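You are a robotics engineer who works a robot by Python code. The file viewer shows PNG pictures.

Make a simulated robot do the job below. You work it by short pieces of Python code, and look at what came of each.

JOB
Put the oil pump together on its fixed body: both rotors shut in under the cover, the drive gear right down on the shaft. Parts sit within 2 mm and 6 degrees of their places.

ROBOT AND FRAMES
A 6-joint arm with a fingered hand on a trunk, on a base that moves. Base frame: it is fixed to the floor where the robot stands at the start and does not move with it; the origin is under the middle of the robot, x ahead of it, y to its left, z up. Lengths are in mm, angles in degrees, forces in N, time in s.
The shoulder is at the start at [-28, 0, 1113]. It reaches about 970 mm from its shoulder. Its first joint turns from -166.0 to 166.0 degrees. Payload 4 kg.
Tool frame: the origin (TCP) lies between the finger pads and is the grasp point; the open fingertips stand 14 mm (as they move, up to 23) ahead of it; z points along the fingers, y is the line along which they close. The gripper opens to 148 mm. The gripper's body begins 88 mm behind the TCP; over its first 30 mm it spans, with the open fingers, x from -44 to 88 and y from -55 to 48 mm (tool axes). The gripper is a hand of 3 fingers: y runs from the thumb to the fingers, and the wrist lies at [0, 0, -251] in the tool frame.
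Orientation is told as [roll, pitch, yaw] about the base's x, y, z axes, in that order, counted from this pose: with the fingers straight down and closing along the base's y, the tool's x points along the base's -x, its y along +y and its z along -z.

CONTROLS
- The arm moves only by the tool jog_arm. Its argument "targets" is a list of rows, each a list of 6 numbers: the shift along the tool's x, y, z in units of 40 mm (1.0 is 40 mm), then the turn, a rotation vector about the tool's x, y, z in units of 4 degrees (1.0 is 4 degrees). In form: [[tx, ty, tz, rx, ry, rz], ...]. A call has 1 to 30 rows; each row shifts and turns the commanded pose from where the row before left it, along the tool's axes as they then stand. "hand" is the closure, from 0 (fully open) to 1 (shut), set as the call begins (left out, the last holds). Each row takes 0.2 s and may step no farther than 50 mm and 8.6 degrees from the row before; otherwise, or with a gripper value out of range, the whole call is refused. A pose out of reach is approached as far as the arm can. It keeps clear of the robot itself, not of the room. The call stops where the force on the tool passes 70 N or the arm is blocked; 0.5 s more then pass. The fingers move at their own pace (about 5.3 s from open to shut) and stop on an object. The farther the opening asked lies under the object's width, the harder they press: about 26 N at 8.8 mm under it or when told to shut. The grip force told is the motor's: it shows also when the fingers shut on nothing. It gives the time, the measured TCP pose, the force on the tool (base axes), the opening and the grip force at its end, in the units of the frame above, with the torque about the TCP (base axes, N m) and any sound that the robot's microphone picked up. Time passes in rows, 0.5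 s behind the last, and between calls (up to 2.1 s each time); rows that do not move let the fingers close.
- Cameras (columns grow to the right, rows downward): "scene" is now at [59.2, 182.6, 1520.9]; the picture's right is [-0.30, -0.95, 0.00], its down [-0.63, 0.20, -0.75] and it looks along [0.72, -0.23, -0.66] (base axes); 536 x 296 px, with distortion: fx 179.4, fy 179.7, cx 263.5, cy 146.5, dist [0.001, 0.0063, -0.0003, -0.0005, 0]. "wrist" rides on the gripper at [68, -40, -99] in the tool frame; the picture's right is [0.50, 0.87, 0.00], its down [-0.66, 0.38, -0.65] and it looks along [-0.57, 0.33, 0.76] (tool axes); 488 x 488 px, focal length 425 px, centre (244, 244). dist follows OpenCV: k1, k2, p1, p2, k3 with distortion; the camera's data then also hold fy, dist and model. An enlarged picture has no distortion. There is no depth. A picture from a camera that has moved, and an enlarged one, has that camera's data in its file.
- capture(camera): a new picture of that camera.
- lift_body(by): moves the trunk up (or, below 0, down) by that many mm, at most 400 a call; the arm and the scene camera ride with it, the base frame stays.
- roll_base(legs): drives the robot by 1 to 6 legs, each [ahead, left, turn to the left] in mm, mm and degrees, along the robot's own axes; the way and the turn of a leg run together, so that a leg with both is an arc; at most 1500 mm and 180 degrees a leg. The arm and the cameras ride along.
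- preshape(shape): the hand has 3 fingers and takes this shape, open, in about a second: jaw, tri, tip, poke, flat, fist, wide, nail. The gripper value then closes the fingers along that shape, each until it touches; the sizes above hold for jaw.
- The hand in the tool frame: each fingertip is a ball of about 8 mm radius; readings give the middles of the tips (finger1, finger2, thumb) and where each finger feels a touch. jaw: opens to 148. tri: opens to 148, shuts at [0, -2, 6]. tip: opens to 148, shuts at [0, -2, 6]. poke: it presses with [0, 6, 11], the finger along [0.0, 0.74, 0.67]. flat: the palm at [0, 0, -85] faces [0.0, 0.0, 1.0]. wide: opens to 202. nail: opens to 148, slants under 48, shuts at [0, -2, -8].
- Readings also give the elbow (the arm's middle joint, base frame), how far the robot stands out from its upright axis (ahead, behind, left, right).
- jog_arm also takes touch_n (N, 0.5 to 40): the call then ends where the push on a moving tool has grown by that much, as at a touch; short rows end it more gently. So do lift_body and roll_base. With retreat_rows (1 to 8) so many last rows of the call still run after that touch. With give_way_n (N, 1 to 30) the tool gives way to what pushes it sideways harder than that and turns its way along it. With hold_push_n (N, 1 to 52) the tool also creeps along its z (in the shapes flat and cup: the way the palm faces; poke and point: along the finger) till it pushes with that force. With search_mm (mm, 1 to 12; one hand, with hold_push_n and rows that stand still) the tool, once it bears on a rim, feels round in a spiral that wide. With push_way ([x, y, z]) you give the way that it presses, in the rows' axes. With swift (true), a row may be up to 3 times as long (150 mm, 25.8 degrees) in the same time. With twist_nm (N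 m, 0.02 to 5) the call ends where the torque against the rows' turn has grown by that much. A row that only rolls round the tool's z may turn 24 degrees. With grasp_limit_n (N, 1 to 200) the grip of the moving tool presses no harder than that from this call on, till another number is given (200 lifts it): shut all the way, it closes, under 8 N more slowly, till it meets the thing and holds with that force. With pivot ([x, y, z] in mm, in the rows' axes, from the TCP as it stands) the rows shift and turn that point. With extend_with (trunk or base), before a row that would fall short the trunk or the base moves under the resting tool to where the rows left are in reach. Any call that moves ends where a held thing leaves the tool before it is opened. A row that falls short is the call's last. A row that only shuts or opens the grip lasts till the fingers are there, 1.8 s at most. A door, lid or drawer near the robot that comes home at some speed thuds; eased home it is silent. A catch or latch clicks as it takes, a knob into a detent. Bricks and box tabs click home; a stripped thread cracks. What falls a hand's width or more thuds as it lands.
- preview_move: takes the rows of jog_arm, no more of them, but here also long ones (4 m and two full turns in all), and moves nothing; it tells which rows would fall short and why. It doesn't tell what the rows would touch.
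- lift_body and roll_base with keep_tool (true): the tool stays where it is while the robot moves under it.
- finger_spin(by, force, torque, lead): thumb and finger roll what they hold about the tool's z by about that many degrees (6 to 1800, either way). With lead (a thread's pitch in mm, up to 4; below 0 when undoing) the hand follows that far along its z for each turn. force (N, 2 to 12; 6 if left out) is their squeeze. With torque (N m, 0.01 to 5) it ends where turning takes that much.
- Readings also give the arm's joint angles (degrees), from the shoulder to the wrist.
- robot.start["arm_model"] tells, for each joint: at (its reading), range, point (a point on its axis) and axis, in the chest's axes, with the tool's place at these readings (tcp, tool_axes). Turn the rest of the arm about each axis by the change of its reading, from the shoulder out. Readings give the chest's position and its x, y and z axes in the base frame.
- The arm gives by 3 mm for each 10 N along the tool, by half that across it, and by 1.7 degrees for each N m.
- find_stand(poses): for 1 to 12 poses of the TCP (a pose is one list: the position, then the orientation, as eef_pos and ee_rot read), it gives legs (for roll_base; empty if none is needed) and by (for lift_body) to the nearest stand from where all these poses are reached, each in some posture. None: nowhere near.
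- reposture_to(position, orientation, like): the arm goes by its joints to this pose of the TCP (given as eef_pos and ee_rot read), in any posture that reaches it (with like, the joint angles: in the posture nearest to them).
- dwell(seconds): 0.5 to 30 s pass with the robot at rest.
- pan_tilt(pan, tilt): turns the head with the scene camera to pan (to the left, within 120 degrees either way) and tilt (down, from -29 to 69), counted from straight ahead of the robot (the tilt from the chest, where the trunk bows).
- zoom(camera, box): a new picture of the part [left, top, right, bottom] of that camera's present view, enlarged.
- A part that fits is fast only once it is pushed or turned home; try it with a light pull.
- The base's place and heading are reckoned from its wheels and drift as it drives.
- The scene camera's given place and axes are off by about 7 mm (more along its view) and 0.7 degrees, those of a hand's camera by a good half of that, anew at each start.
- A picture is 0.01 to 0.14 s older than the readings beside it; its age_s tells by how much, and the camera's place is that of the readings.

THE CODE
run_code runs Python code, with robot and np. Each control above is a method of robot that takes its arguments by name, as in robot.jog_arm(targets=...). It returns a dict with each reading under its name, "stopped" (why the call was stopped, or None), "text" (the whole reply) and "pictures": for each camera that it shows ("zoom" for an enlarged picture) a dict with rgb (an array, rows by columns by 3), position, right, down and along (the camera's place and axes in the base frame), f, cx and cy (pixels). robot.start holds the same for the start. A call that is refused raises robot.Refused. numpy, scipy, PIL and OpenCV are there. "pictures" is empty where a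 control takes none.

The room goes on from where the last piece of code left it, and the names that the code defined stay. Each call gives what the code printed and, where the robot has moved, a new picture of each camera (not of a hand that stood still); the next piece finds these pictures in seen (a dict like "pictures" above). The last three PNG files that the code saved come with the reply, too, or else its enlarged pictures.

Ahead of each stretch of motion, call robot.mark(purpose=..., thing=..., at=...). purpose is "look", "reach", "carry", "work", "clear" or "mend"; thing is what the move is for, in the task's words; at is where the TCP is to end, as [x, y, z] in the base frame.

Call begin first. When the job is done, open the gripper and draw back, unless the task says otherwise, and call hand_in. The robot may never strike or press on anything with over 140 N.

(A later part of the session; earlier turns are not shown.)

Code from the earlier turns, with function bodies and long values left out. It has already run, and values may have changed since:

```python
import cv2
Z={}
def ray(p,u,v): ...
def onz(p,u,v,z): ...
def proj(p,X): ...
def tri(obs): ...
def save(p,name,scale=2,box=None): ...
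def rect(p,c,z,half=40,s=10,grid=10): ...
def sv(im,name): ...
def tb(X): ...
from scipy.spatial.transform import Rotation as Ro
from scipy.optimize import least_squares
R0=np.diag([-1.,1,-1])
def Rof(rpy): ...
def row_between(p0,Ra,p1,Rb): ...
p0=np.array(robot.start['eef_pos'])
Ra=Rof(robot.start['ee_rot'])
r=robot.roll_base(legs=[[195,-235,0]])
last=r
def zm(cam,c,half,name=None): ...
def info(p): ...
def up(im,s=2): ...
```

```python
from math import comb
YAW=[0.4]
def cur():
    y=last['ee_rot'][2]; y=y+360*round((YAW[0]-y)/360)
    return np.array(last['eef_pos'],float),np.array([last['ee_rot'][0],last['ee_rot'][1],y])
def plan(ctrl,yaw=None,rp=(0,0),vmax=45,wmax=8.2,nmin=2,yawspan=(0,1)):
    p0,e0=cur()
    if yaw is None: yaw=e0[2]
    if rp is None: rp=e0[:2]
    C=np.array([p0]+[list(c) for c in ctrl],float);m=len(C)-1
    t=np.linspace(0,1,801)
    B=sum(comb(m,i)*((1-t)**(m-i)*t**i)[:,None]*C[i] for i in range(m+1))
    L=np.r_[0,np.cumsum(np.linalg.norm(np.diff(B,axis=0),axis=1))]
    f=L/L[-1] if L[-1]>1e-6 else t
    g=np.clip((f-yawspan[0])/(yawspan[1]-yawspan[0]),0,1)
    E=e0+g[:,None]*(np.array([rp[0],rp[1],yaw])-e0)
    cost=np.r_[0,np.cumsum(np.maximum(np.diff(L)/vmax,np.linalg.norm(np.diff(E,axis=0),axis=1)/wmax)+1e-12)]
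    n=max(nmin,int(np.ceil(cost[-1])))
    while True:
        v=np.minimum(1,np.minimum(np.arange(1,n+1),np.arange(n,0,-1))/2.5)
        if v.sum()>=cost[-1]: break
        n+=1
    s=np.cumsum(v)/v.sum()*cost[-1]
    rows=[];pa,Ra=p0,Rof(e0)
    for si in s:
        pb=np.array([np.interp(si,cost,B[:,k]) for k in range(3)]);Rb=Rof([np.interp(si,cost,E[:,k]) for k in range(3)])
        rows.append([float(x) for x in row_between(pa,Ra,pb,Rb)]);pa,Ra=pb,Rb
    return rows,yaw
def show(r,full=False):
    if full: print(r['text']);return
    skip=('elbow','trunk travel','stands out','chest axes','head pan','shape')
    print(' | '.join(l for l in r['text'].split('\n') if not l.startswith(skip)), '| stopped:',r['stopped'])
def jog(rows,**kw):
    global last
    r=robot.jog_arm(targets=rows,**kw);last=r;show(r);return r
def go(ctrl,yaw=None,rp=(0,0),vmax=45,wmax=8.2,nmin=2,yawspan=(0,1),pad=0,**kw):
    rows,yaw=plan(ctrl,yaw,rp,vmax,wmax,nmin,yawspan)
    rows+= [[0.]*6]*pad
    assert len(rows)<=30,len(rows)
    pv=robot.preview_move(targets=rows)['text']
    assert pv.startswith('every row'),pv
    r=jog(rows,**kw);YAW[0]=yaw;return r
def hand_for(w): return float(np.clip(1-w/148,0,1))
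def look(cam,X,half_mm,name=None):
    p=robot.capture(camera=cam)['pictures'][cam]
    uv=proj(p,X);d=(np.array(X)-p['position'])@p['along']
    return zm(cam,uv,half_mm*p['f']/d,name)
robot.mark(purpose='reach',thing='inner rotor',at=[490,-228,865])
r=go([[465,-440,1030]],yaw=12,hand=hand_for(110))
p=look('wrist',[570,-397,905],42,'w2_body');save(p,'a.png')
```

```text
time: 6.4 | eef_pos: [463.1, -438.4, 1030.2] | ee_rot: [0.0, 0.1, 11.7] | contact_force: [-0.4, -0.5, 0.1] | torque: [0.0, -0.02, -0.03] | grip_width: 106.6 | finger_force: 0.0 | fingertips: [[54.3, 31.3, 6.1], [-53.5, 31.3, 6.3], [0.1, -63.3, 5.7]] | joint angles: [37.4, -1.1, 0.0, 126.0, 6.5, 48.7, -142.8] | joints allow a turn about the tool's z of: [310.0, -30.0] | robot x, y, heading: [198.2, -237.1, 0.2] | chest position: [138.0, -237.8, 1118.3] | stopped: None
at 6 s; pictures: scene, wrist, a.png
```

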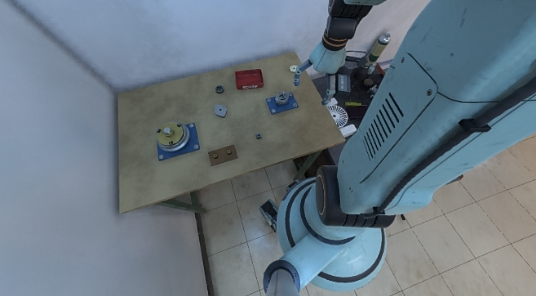

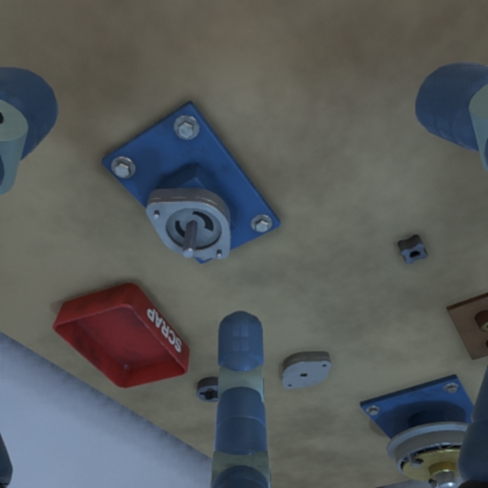

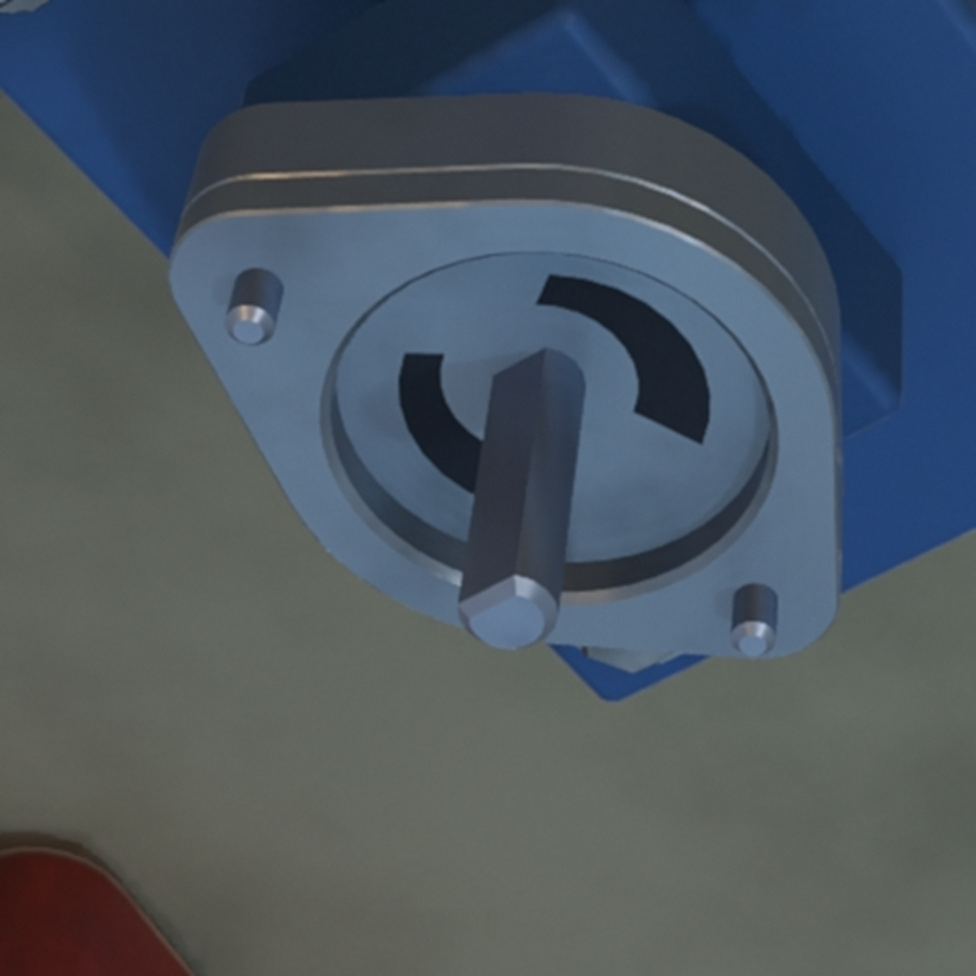

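```python
print(info(Z['w2_body']))
zm('wrist',(412,249),36,'w2_inner');zm('wrist',(306,370),36,'w2_cover')
for n,c in dict(body=(282,100),gear=(294,68),outer=(219,90),cover=(220,110),inner=(258,136)).items():
    zm('scene',c,22,'s2_'+n)
print(info(Z['s2_body']))
p=zm('scene',(322,70),65)
sv(np.hstack([up(Z['w2_inner']['rgb'])[:,150:850],up(Z['w2_cover']['rgb'])[:,100:900]]),'a.png');save(p,'b.png')
save(Z['w1_body'],'c.png')
```

```text
{'position': [403.8, -491.7, 1129.7], 'right': [-0.6657, 0.7463, -0.0001], 'down': [0.5659, 0.505, 0.6517], 'along': [0.4863, 0.4338, -0.7585], 'f': 1698.1, 'cx': 476.0, 'cy': 270.6, 'age_s': 0.029, 'cam': 'wrist', 'eef': [463.1, -438.4, 1030.2], 'rot': [0.0, 0.1, 11.7], 'tips': [[54.3, 31.3, 6.1], [-53.5, 31.3, 6.3], [0.1, -63.3, 5.7]]}
{'position': [218.5, -61.9, 1486.9], 'right': [-0.5666, -0.824, 0.0], 'down': [-0.7533, 0.518, -0.4053], 'along': [0.3339, -0.2296, -0.9142], 'f': 2176.6, 'cx': 43.5, 'cy': 709.5, 'age_s': 0.045, 'cam': 'scene', 'eef': [463.1, -438.4, 1030.2], 'rot': [0.0, 0.1, 11.7], 'tips': [[54.3, 31.3, 6.1], [-53.5, 31.3, 6.3], [0.1, -63.3, 5.7]]}
at 6 s; pictures: a.png, b.png, c.png
```

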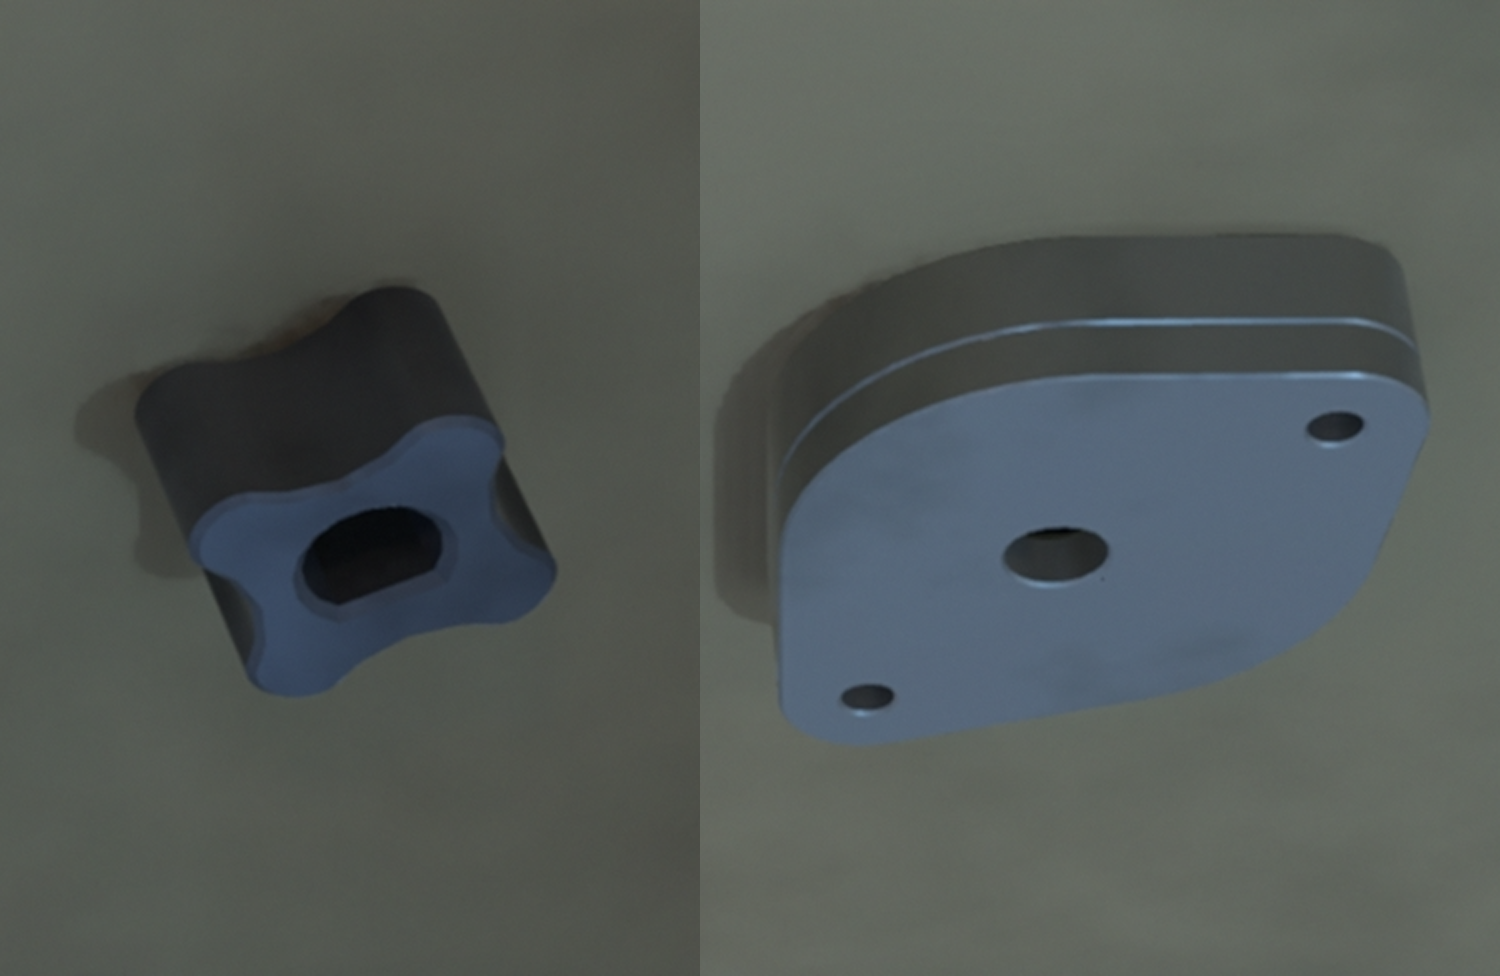

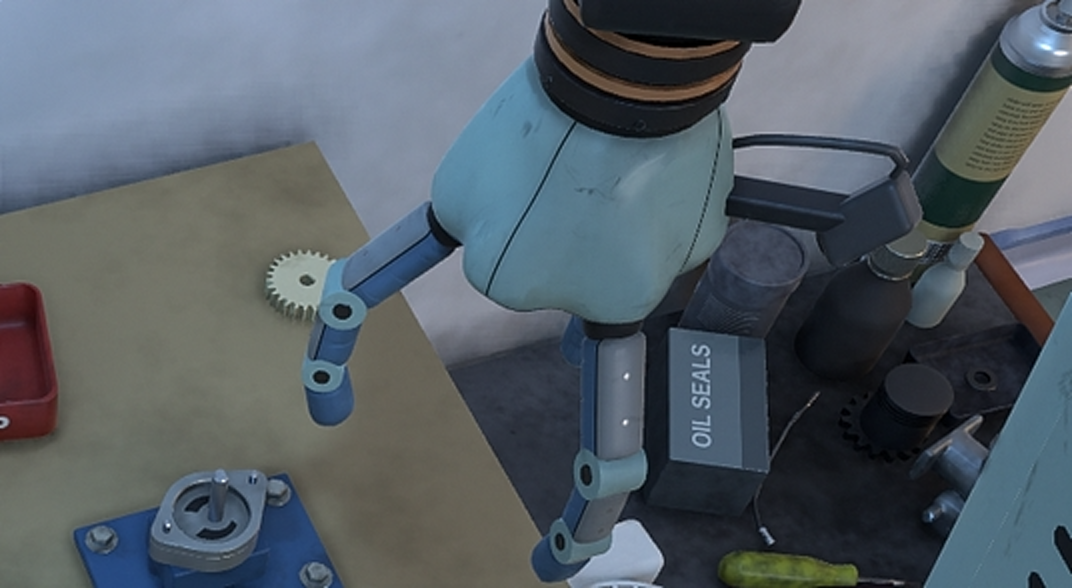

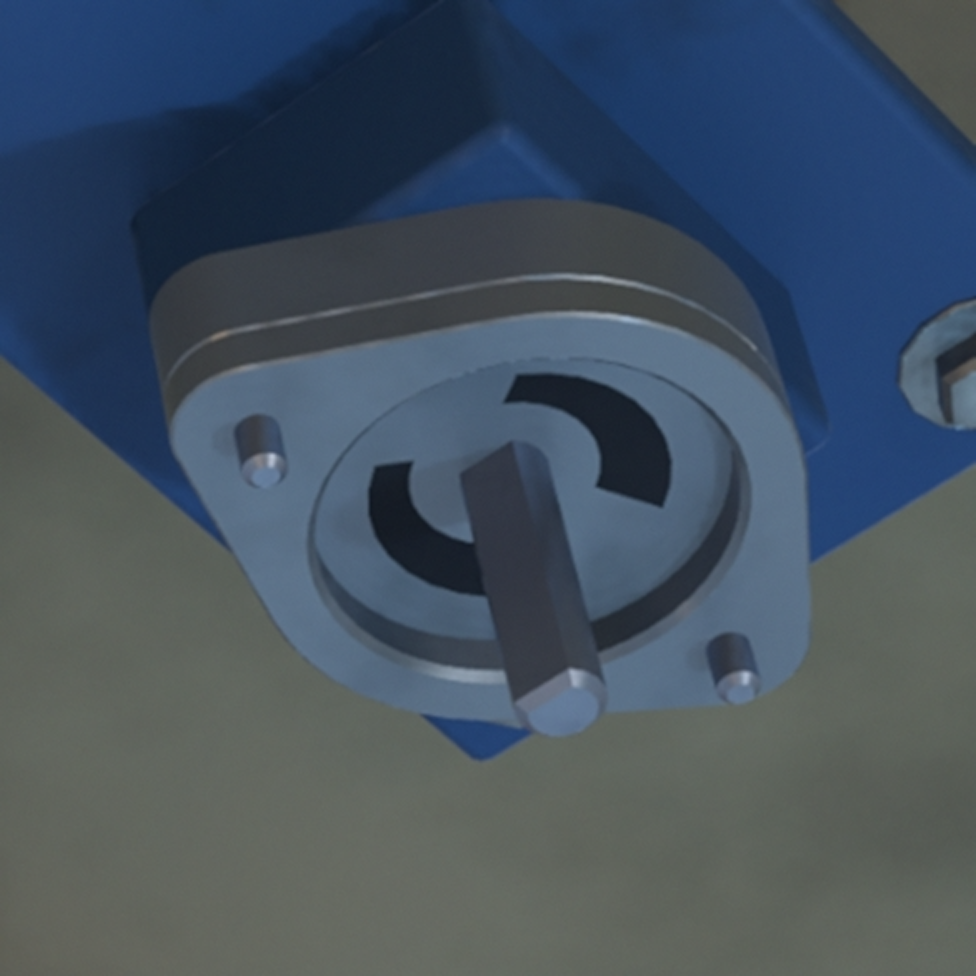

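```python
W0=robot.start['pictures']['wrist']
def camR(p):
    M=np.stack([p['right'],p['down'],p['along']],1);U,_,Vt=np.linalg.svd(M);return U@Vt
for p in (dict(W0,eef=np.array(robot.start['eef_pos']),rot=robot.start['ee_rot']),Z['w1_body'],Z['w2_body']):
    Rt=Rof(p['rot']);print(Rt.T@(p['position']-p['eef']),np.round((Rt.T@camR(p)).T,4).tolist())
OBS=[]  # view, picture, point, u, v
def add(view,pic,d,s=1):
    for k,(u,v) in d.items(): OBS.append((view,pic,k,u/s,v/s))
add('w2','w2_body',dict(dR=(247,330),dL=(751,645),sh=(506,620),A1=(550,275),A2=(537,303),A3=(634,412),A4=(703,443),B1=(405,353),B2=(443,354)),2)
add('w1','w1_body',dict(dR=(264,476),dL=(739,692),sh=(560,709),A1=(517,374),A2=(505,402),A3=(596,487),A4=(663,507),B1=(376,465),B2=(413,462)),2)
add('w0','w_body',dict(dR=(94,285),dL=(337,368),sh=(194,383),A1=(216,241),A2=(215,253),A3=(272,284),A4=(302,292),B1=(176,277),B2=(190,275)))
add('w2','w2_cover',dict(cC=(228,278),cN=(367.5,214),cF=(133.5,349.5)));add('w2','w2_inner',dict(iC=(263,281)))
add('w1','w1_cover',dict(cC=(241,262),cN=(337,203),cF=(178,323)));add('w1','w1_inner',dict(iC=(366,263)));add('w1','w1_gear',dict(gC=(250,251)));add('w1','w1_outer',dict(oC=(246,268)))
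add('s1','s1_body',dict(dL=(204,128),dR=(334,55),sh=(283,55)));add('s1','s1_gear',dict(gC=(266,152)));add('s1','s1_outer',dict(oC=(269,132)));add('s1','s1_cover',dict(cC=(269,147),cF=(221,101),cN=(300,209)));add('s1','s1_inner',dict(iC=(271,146)))
add('w0','w_outer',dict(cC=(388,189),cF=(360,237),oC=(85,306)));add('w0','w_inner',dict(iC=(246,268)))
add('s0','s_body',dict(sh=(631,111),dL=(480,196),dR=(700,146)),2);add('s0','s_cover',dict(cC=(522,405),cF=(464,341),cN=(557,485),oC=(543,120)),2);add('s0','s_inner',dict(iC=(543,281)),2);add('s0','s_gear',dict(gC=(548,282)),2)
def rv(v): return Ro.from_rotvec(np.radians(v)).as_matrix()
def corr(p,m,dv=None,odo=None):
    R=camR(p);o=np.array(p['position'],float)+R@m[:3];R=R@rv(m[3:6])
    if dv is not None: o=o+dv[:3];R=rv(dv[3:])@R
    if odo is not None:
        Q=rv([0,0,odo[2]]);o=Q@o+[odo[0],odo[1],0];R=Q@R
    q=dict(p);q.update(position=o,right=R[:,0],down=R[:,1],along=R[:,2]);return q
def BA(sp=0.35,sr=0.07,verbose=True):
    global MW,MS,DV,PT,ODO
    views=sorted({o[0] for o in OBS});pts=sorted({o[2] for o in OBS})
    X0=[PT[k] if k in PT else tri([(Z[o[1]],o[3],o[4]) for o in OBS if o[2]==k])[0] for k in pts]
    def unpack(x):
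        return x[:6],x[6:12],x[12:15],dict(zip(views,x[15:15+6*len(views)].reshape(-1,6))),dict(zip(pts,x[15+6*len(views):].reshape(-1,3)))
    def f(x):
        mw,ms,odo,dv,P=unpack(x);res=[];cache={}
        for v,pic,k,u,vv in OBS:
            if pic not in cache: cache[pic]=corr(Z[pic],mw if v[0]=='w' else ms,dv[v],odo if v[1:]=='0' else None)
            res+=list((proj(cache[pic],P[k])-[u,vv])/1.0)
        res+=list(mw/[2.5,2.5,4,.3,.3,.3])+list(ms/[5,5,8,.5,.5,.5])+list(odo/[8,8,1])
        for v in views: res+=list(dv[v]/([sp]*3+[sr]*3))
        return np.array(res)
    s=least_squares(f,np.r_[np.zeros(15+6*len(views)),np.ravel(X0)])
    MW,MS,ODO,DV,PT=unpack(s.x);sd=unpack(np.sqrt(np.diag(np.linalg.inv(s.jac.T@s.jac))))
    if verbose:
        print('cost',s.cost,'n',2*len(OBS),'max px',np.abs(s.fun[:2*len(OBS)]).max());print('MW',MW,sd[0]);print('MS',MS,sd[1]);print('odo',ODO)
        for v in views: print(v,DV[v])
        for k in pts: print(k,PT[k],sd[4][k])
PT={}
BA()
```

```text
[ 68.2 -39.8 -99.6] [[0.4998, 0.8661, 0.0006], [-0.6555, 0.3787, -0.6534], [-0.5662, 0.3262, 0.757]]
[ 68.35 -39.28 -99.42] [[0.5019, 0.8649, 0.0007], [-0.6548, 0.3804, -0.6531], [-0.5651, 0.3273, 0.7573]]
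[ 69.05 -40.17 -99.38] [[0.5006, 0.8657, 0.001], [-0.6555, 0.3797, -0.6528], [-0.5655, 0.3261, 0.7575]]
cost 12.775980940012422 n 118 max px 1.4476010329947258
MW [ 0.79  2.37 -1.4  -0.49 -0.13  0.36] [2.15 1.94 3.21 0.15 0.14 0.16]
MS [-1.38 -1.17  3.64 -0.23  0.29 -0.19] [2.56 2.53 2.59 0.18 0.18 0.14]
odo [-4.34 -2.19  0.35]
s0 [-0.06  0.04 -0.04  0.02  0.02  0.01]
s1 [ 0.07 -0.06  0.   -0.02 -0.   -0.  ]
w0 [ 0.05 -0.04  0.04  0.03  0.02 -0.03]
w1 [-0.02 -0.04  0.06 -0.01 -0.04 -0.04]
w2 [-0.04  0.1  -0.06  0.    0.01  0.05]
A1 [ 554.29 -402.1   902.22] [2.81 2.49 3.19]
A2 [ 557.05 -401.36  902.86] [2.81 2.49 3.19]
A3 [ 561.41 -387.61  902.16] [2.82 2.49 3.2 ]
A4 [ 559.94 -381.19  902.67] [2.81 2.49 3.2 ]
B1 [ 568.91 -406.52  902.61] [2.84 2.51 3.2 ]
B2 [ 566.84 -404.02  902.68] [2.84 2.5  3.2 ]
cC [ 673.3  -164.01  874.19] [3.01 2.61 3.37]
cF [ 698.84 -159.84  874.04] [3.08 2.65 3.39]
cN [ 646.04 -160.67  874.07] [2.93 2.58 3.34]
dL [ 568.02 -368.35  912.78] [2.79 2.48 3.16]
dR [ 567.84 -421.36  913.08] [2.84 2.5  3.17]
gC [ 686.27 -556.86  870.02] [3.31 2.72 3.46]
iC [ 488.22 -226.94  873.86] [2.58 2.38 3.2 ]
oC [ 772.64 -213.95  873.31] [3.28 2.76 3.45]
sh [ 564.57 -395.58  932.02] [2.79 2.48 3.13]
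at 6 s; pictures: none, as the robot has not moved
```

```python
zm('wrist',(240,335),36,'w2_f2');zm('wrist',(45,105),45,'w2_th');zm('wrist',(443,105),45,'w2_f1')
r=go([[488,-235,1000],[488,-227,902]],yaw=27,hand=hand_for(42),vmax=32)
p=look('wrist',PT['iC'],22,'w3_inner');save(p,'a.png')
p=zm('wrist',(244,244),130,'w3_all');save(p,'b.png')
```

```text
time: 8.9 | eef_pos: [489.0, -227.6, 901.7] | ee_rot: [-0.1, 0.0, 27.1] | contact_force: [0.1, 0.1, 0.3] | torque: [0.01, 0.0, 0.0] | grip_width: 41.7 | finger_force: 0.1 | fingertips: [[24.7, 14.4, 6.0], [-24.5, 14.5, 6.7], [-0.3, -29.3, 6.1]] | joint angles: [-1.3, 10.2, 0.0, 139.2, -0.8, 22.3, -114.6] | joints allow a turn about the tool's z of: [290.0, -60.0] | robot x, y, heading: [198.2, -237.1, 0.2] | chest position: [138.0, -237.8, 1118.3] | stopped: None
at 9 s; pictures: scene, wrist, a.png, b.png
```

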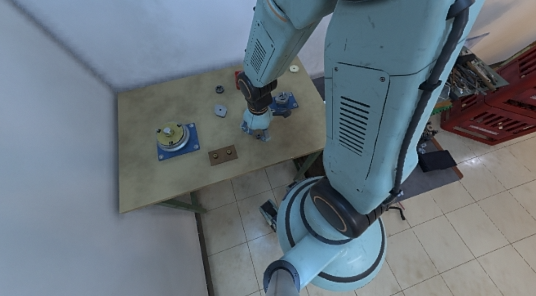

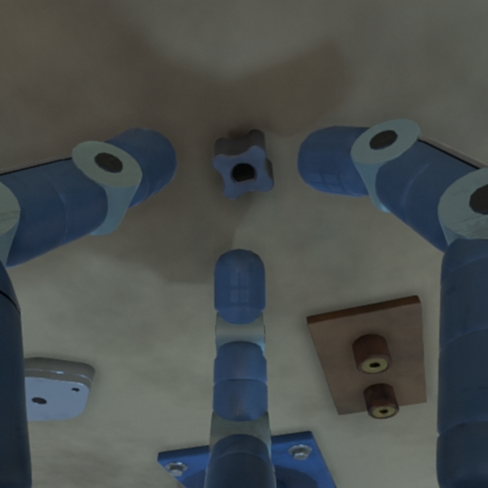

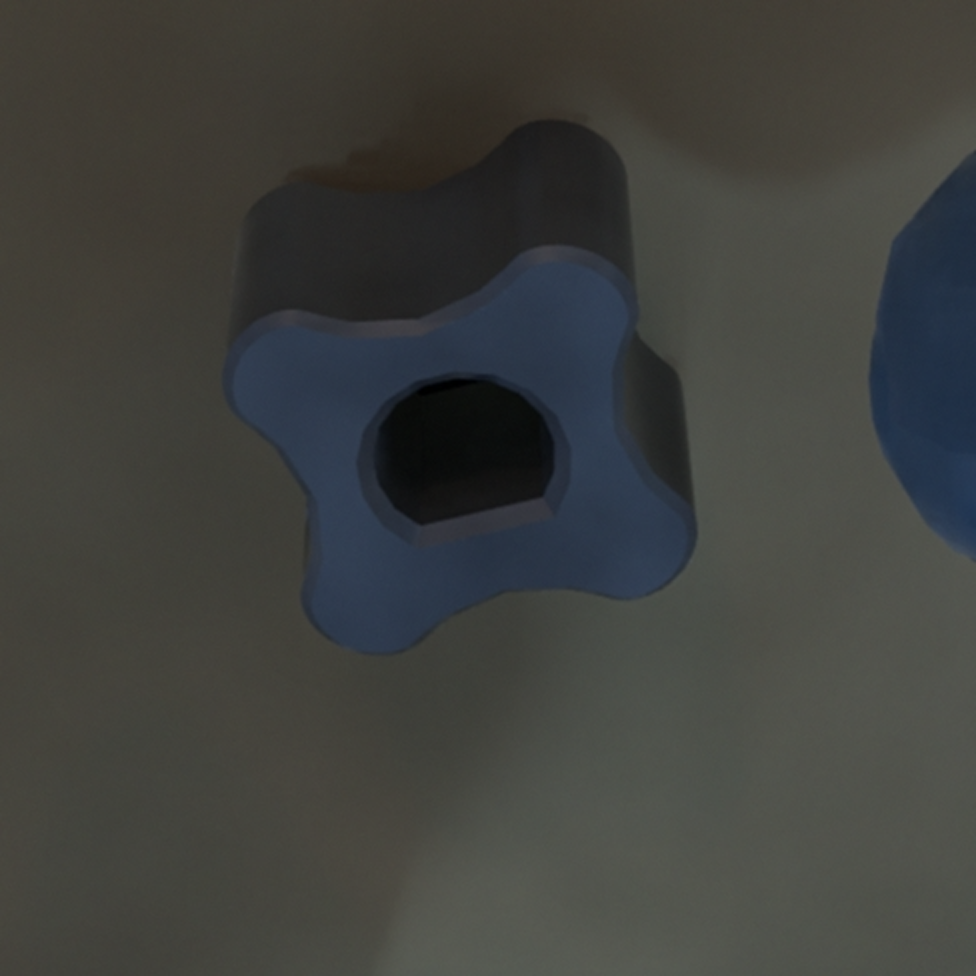

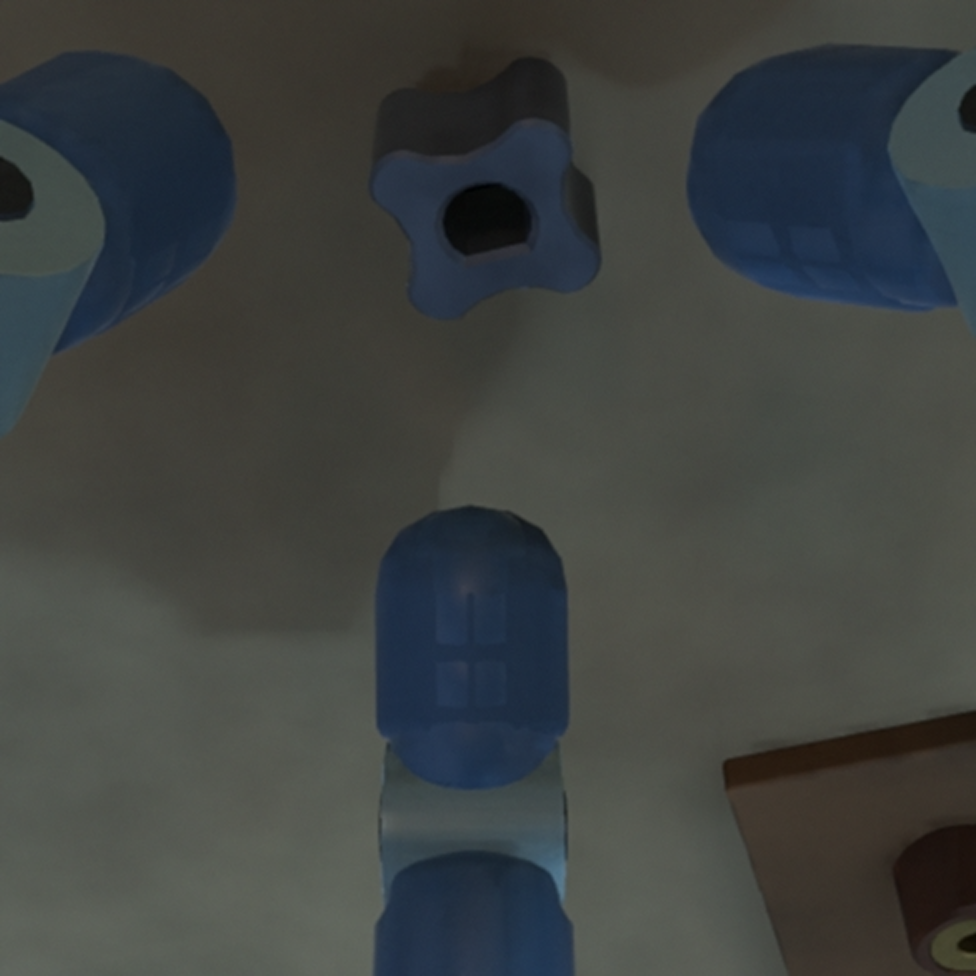

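```python
from scipy.ndimage import map_coordinates, gaussian_filter, gaussian_filter1d
CP=np.array([68.4,-39.5,-99.4]);a_=np.array([-0.5657,0.3266,0.7572]);a_/=np.linalg.norm(a_);r_=np.array([.5,np.sqrt(3)/2,0]);CR=np.stack([r_,np.cross(a_,r_),a_],1)
def toolcam(p,m=None):
    q=dict(p);q.update(position=CP,right=CR[:,0],down=CR[:,1],along=CR[:,2]);return corr(q,MW if m is None else m)
def toolpose(p):
    Rt=camR(p)@CR.T;return p['position']-Rt@CP,Rt
def tipnom(tips):
    tips=np.array(tips);r=np.linalg.norm(tips[:,:2],axis=1).mean()
    return np.array([[r*np.cos(a),r*np.sin(a),6.0] for a in np.radians([30,150,270])])
SIL=[]
def tip_sil(pic,i,a0,a1,vis):
    p=Z[pic];T=tipnom(p['tips'])[i];q=toolcam(p)
    c=proj(q,T);rad=8*q['f']/((T-q['position'])@q['along'])
    im=p['rgb'].astype(float);g=gaussian_filter((im[...,2]-im[...,0])/(im[...,2]+im[...,0]+5),0.8)
    for a in np.radians(np.linspace(a0,a1,15)):
        t=np.arange(rad*0.6,rad*1.5,0.25);u=c[0]+t*np.cos(a);v=c[1]+t*np.sin(a)
        pr=gaussian_filter1d(map_coordinates(g,[v-.5,u-.5],order=1,mode='nearest'),3,order=1);k=pr.argmin()
        SIL.append((pic,T,u[k],v[k]));cv2.circle(vis,(int(u[k]),int(v[k])),2,(255,255,0),-1)
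vis=[Z[n]['rgb'].copy() for n in ('w3_all','w2_f1','w2_f2','w2_th')]
tip_sil('w3_all',0,115,265,vis[0]);tip_sil('w3_all',1,185,355,vis[0]);tip_sil('w3_all',2,-100,45,vis[0])
tip_sil('w2_f1',0,120,265,vis[1]);tip_sil('w2_f2',1,185,355,vis[2]);tip_sil('w2_th',2,-80,40,vis[3])
sv(np.vstack([np.hstack(vis[:2]),np.hstack(vis[2:])]),'a.png')
p=zm('wrist',(58,390),40,'w3_cover');save(p,'b.png')
print(toolpose(Z['w3_all']),toolpose(Z['w3_inner'])[0],toolpose(seen['wrist'])[0],toolpose(last['pictures']['wrist'])[0] if last['pictures'] else None)
```

```text
(array([ 489.46, -226.81,  900.2 ]), array([[-0.89, -0.46,  0.  ],
       [-0.46,  0.89, -0.  ],
       [-0.  , -0.  , -1.  ]])) [ 489.46 -226.81  900.2 ] [ 489.46 -226.81  900.2 ] None
at 9 s; pictures: a.png, b.png
```

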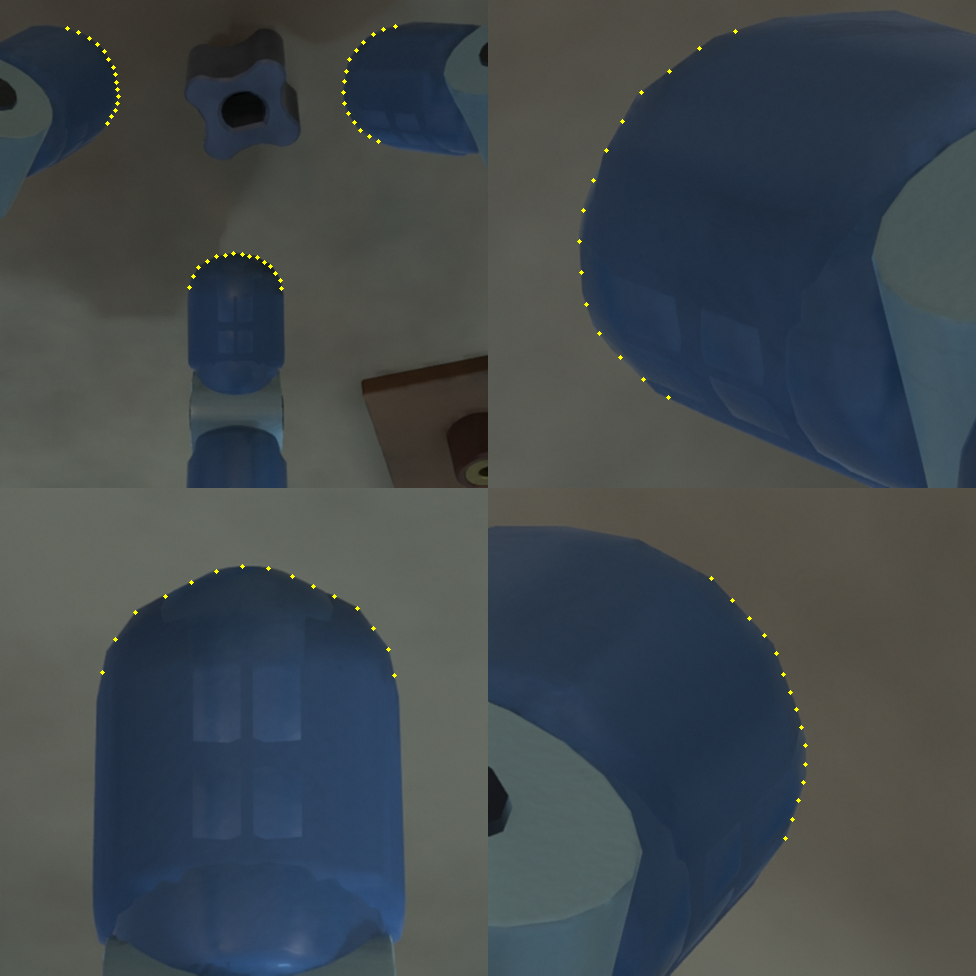

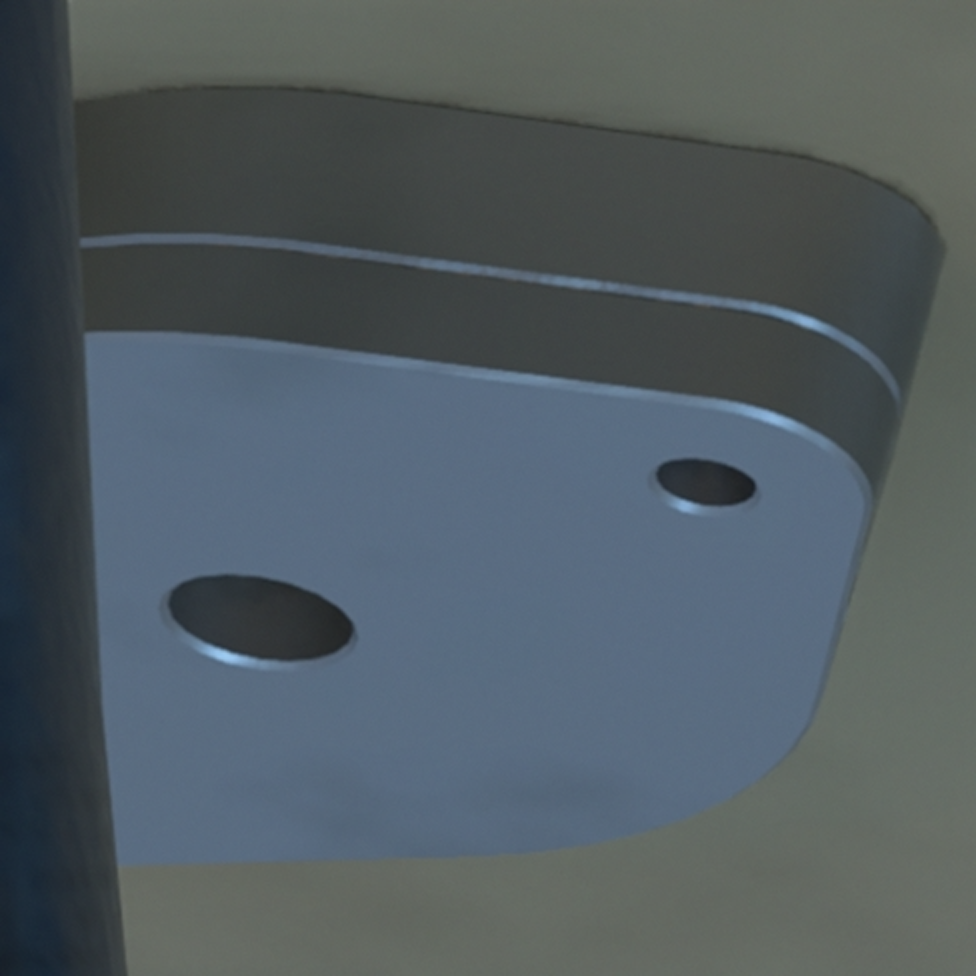

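```python
add('w3','w3_cover',dict(cC=(258,622),cN=(705,486)),2);add('w3','w3_inner',dict(iC=(464,461)),2)
def BA(sp=0.4,sr=0.08,verbose=True):
    global MW,MS,DV,PT,ODO
    views=sorted({o[0] for o in OBS});pts=sorted({o[2] for o in OBS})
    X0=[PT[k] if k in PT else tri([(Z[o[1]],o[3],o[4]) for o in OBS if o[2]==k])[0] for k in pts]
    def unpack(x):
        return x[:6],x[6:12],x[12:15],dict(zip(views,x[16:16+6*len(views)].reshape(-1,6))),dict(zip(pts,x[16+6*len(views):].reshape(-1,3)))
    def f(x):
        mw,ms,odo,dv,P=unpack(x);res=[];cache={}
        for v,pic,k,u,vv in OBS:
            if pic not in cache: cache[pic]=corr(Z[pic],mw if v[0]=='w' else ms,dv[v],odo if v[1:]=='0' else None)
            res+=list((proj(cache[pic],P[k])-[u,vv])/1.0)
        cache={}
        for pic,T,u,vv in SIL:
            if pic not in cache: cache[pic]=toolcam(Z[pic],mw)
            o,d=ray(cache[pic],u,vv);res.append((np.linalg.norm(np.cross(T-o,d))-8-x[15])/0.6)
        res+=list(mw/[2.5,2.5,4,.3,.3,.3])+list(ms/[5,5,8,.5,.5,.5])+list(odo/[8,8,1])+[x[15]/0.5]
        for v in views: res+=list(dv[v]/([sp]*3+[sr]*3))
        return np.array(res)
    s=least_squares(f,np.r_[MW,MS,ODO,np.zeros(1+6*len(views)),np.ravel(X0)])
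    MW,MS,ODO,DV,PT=unpack(s.x);sd=unpack(np.sqrt(np.diag(np.linalg.inv(s.jac.T@s.jac))))
    if verbose:
        print('cost',s.cost,'n',2*len(OBS),'max px',np.abs(s.fun[:2*len(OBS)]).max(),'sil rms',0.6*s.fun[2*len(OBS):2*len(OBS)+len(SIL)].std(),'dr',s.x[15]);print('MW',MW,sd[0]);print('MS',MS,sd[1]);print('odo',ODO)
        for v in views: print(v,DV[v])
        for k in pts: print(k,PT[k],sd[4][k])
BA()
print(robot.capture(camera='wrist').keys())
def C(pic,view=None):
    p=Z[pic] if isinstance(pic,str) else pic
    if view is None and isinstance(pic,str): view=pic.split('_')[0]
    return corr(p,MW if p['cam']=='wrist' else MS,DV.get(view))
sv(np.hstack([rect(C('w3_inner'),PT['iC'],PT['iC'][2],15,26,5),rect(C('w2_body'),PT['sh'],PT['sh'][2],7.5,52,2)]),'a.png')
```

```text
cost 28.82019333092631 n 124 max px 1.4264456024711762 sil rms 0.3034663469979098 dr 0.4245926159671465
MW [ 1.8   1.9   3.4  -0.52 -0.04  0.48] [0.22 0.29 0.49 0.1  0.08 0.1 ]
MS [-4.34 -0.15  5.92 -0.3   0.18 -0.11] [1.85 1.99 1.51 0.16 0.14 0.09]
odo [-4.56 -1.69  0.33]
s0 [-0.07  0.    0.    0.01 -0.01 -0.02]
s1 [ 0.08  0.   -0.04  0.    0.02  0.02]
w0 [ 0.05 -0.01  0.22  0.06 -0.02 -0.01]
w1 [-0.16 -0.11  0.04  0.   -0.04 -0.02]
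w2 [ 0.27  0.49  0.01  0.03 -0.04  0.06]
w3 [-0.18 -0.38 -0.23 -0.05  0.03 -0.04]
A1 [ 556.28 -398.28  897.93] [0.56 0.48 0.88]
A2 [ 559.05 -397.54  898.57] [0.57 0.48 0.88]
A3 [ 563.41 -383.76  897.92] [0.57 0.49 0.88]
A4 [ 561.94 -377.34  898.46] [0.57 0.5  0.87]
B1 [ 570.95 -402.71  898.28] [0.59 0.48 0.9 ]
B2 [ 568.86 -400.21  898.37] [0.58 0.48 0.89]
cC [ 675.42 -159.86  870.64] [0.69 0.71 0.9 ]
cF [ 701.   -155.71  870.52] [0.74 0.75 0.96]
cN [ 648.12 -156.5   870.59] [0.66 0.7  0.87]
dL [ 570.03 -364.52  908.65] [0.52 0.48 0.8 ]
dR [ 569.87 -417.61  908.75] [0.55 0.45 0.85]
gC [ 688.5  -553.33  865.12] [0.92 0.54 1.28]
iC [ 490.05 -222.79  870.26] [0.45 0.55 0.77]
oC [ 774.93 -209.92  869.52] [0.86 0.76 1.07]
sh [ 566.6  -391.85  927.82] [0.52 0.46 0.8 ]
dict_keys(['stopped', 'text', 'taken', 'pictures'])
at 9 s; pictures: a.png
```

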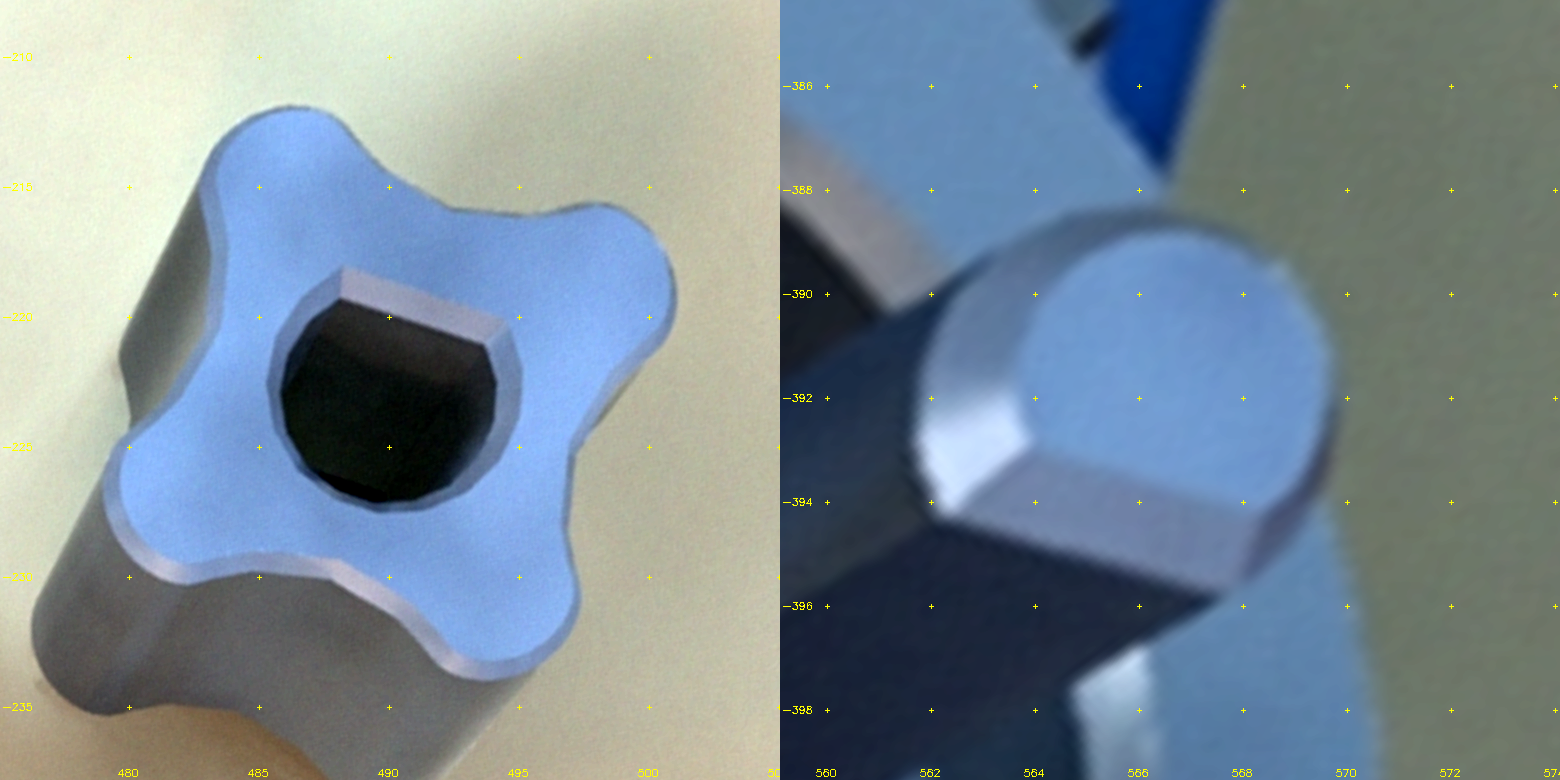

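```python
def rpy_of(R): return Ro.from_matrix(R@R0.T).as_euler('xyz',degrees=True)
def cur():
    p=robot.capture(camera='wrist')['pictures']['wrist'];t,R=toolpose(p);e=rpy_of(R)
    e[2]+=360*round((YAW[0]-e[2])/360)
    return t,e
print(cur())
robot.mark(purpose='reach',thing='inner rotor',at=[492.8,-223.2,873.8])
r=go([[492.8,-223.2,888],[492.8,-223.2,873.8]],yaw=12.3,yawspan=(0,0.7),vmax=5,touch_n=4)
print(cur())
p=zm('wrist',(244,235),100,'w4_all');save(p,'a.png')
```

```text
(array([ 489.46, -226.81,  900.2 ]), array([-0.02, -0.02, 27.09]))
time: 10.8 | eef_pos: [490.5, -223.5, 875.7] | ee_rot: [-0.1, -0.1, 13.0] | contact_force: [-0.4, 0.7, 0.2] | torque: [-0.02, -0.01, 0.02] | grip_width: 42.0 | finger_force: 0.1 | fingertips: [[24.7, 14.4, 6.0], [-24.5, 14.5, 6.7], [-0.3, -29.3, 6.1]] | joint angles: [-1.9, 14.6, 0.0, 139.1, -1.3, 18.0, -99.2] | joints allow a turn about the tool's z of: [270.0, -70.0] | robot x, y, heading: [198.2, -237.1, 0.2] | chest position: [138.0, -237.8, 1118.3] | stopped: None
(array([ 491.66, -224.09,  874.96]), array([-0.09,  0.07, 12.81]))
at 11 s; pictures: scene, wrist, a.png
```

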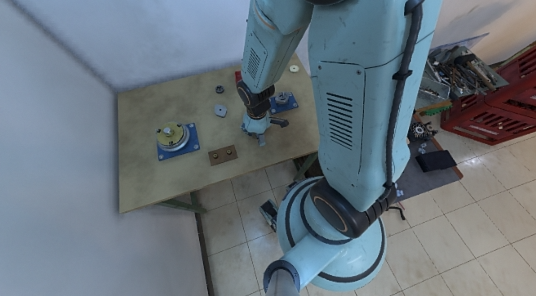

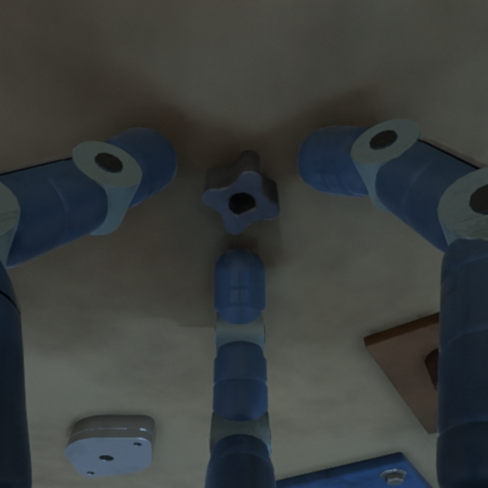

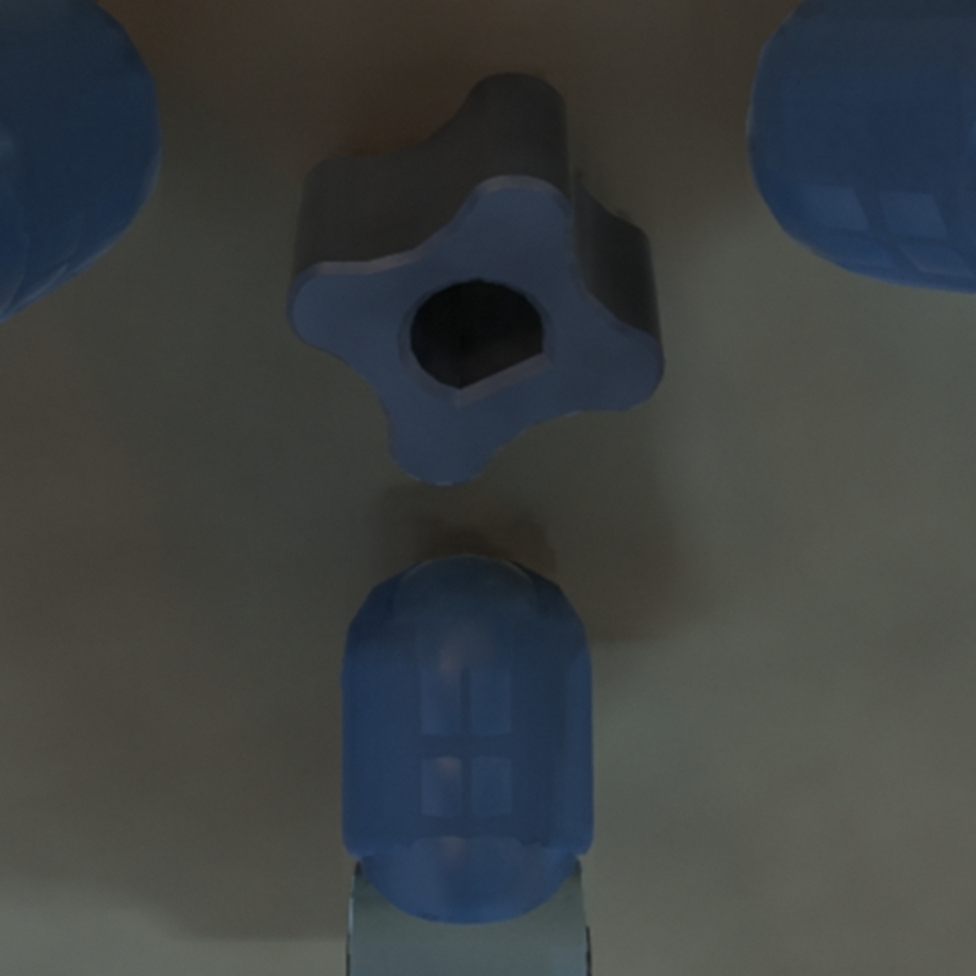

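```python
p=zm('wrist',(110,447),45,'w4_cover');save(p,'a.png')
add('w4','w4_all',dict(iC=(476,338)),2)
q=toolcam(Z['w4_all'])
for z in (4,5,6): print(z,onz(q,476/2,338/2,z),np.linalg.norm(onz(q,400/2,338/2,z)-onz(q,552/2,338/2,z)),np.linalg.norm(onz(q,287/2,305/2,z+.4)-onz(q,664/2,362/2,z+.4)))
sv(rect(q,(2,1),5,15,26,5),'b.png')
```

```text
4 [1.66 0.28 4.  ] 9.203107418249989 23.267761443895125
5 [1.02 0.64 5.  ] 9.29327463528952 23.4948368541929
6 [0.39 0.99 6.  ] 9.38344185232904 23.72191226449069
at 11 s; pictures: a.png, b.png
```

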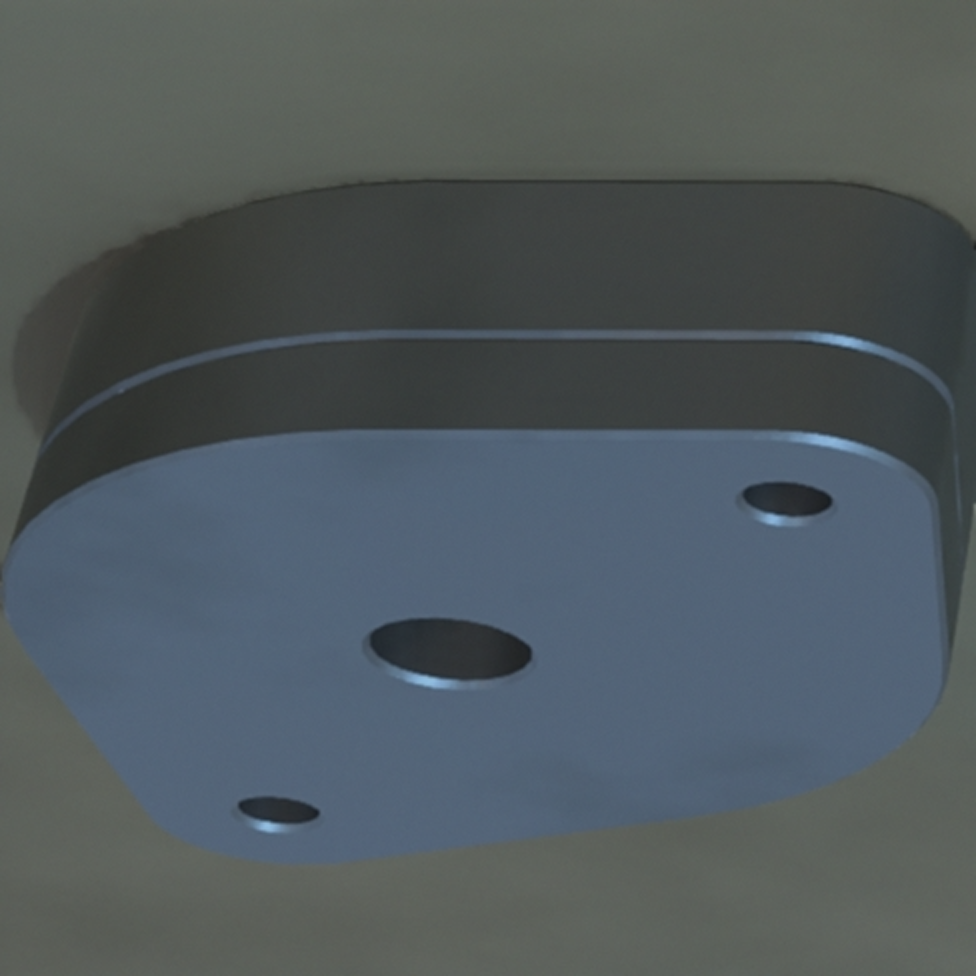

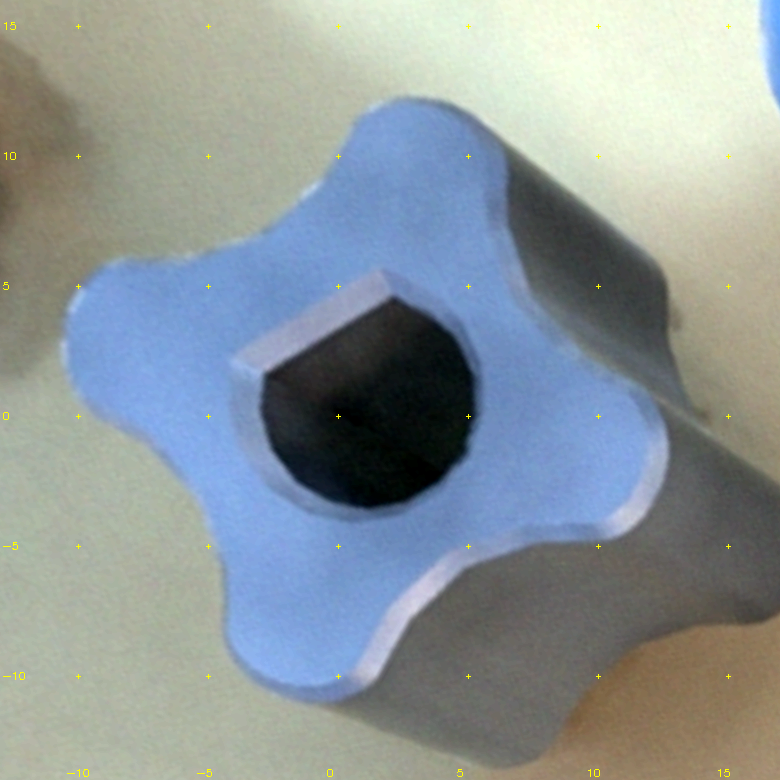

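```python
add('w4','w4_cover',dict(cC=(449,654),cN=(786,504),cF=(277,815)),2)
ZR=[0.]*6
r=jog([[-1.2/40,-0.6/40,2.0/40,0,0,0.1]]+[ZR]*5,hand=1.0,grasp_limit_n=15)
print(cur())
p=zm('wrist',(244,235),100,'w5_all');save(p,'a.png')
sv(rect(toolcam(p),(2,1),3.2,15,26,5),'b.png')
```

```text
time: 12.5 | eef_pos: [492.6, -224.6, 875.0] | ee_rot: [-0.3, -0.2, 12.4] | contact_force: [0.8, -2.1, 4.4] | mean force: [0.3, -1.34, 6.91] | torque: [-0.11, -0.02, 0.0] | grip_width: 16.5 | finger_force: 15.0 | fingertips: [[14.0, 7.6, 4.9], [-13.9, 7.8, 5.4], [-0.7, -15.4, 4.6]] | touch: [[10.7, 6.6, 5.7], [-8.6, 5.0, 5.0], [0.6, -11.5, 8.2]] | joint angles: [-1.9, 14.8, 0.0, 139.0, -1.9, 17.8, -98.2] | joints allow a turn about the tool's z of: [270.0, -70.0] | robot x, y, heading: [198.2, -237.1, 0.2] | chest position: [137.8, -237.9, 1118.2] | stopped: None
(array([ 492.63, -225.29,  874.84]), array([-0.38, -0.17, 12.43]))
at 12 s; pictures: scene, wrist, a.png, b.png
```

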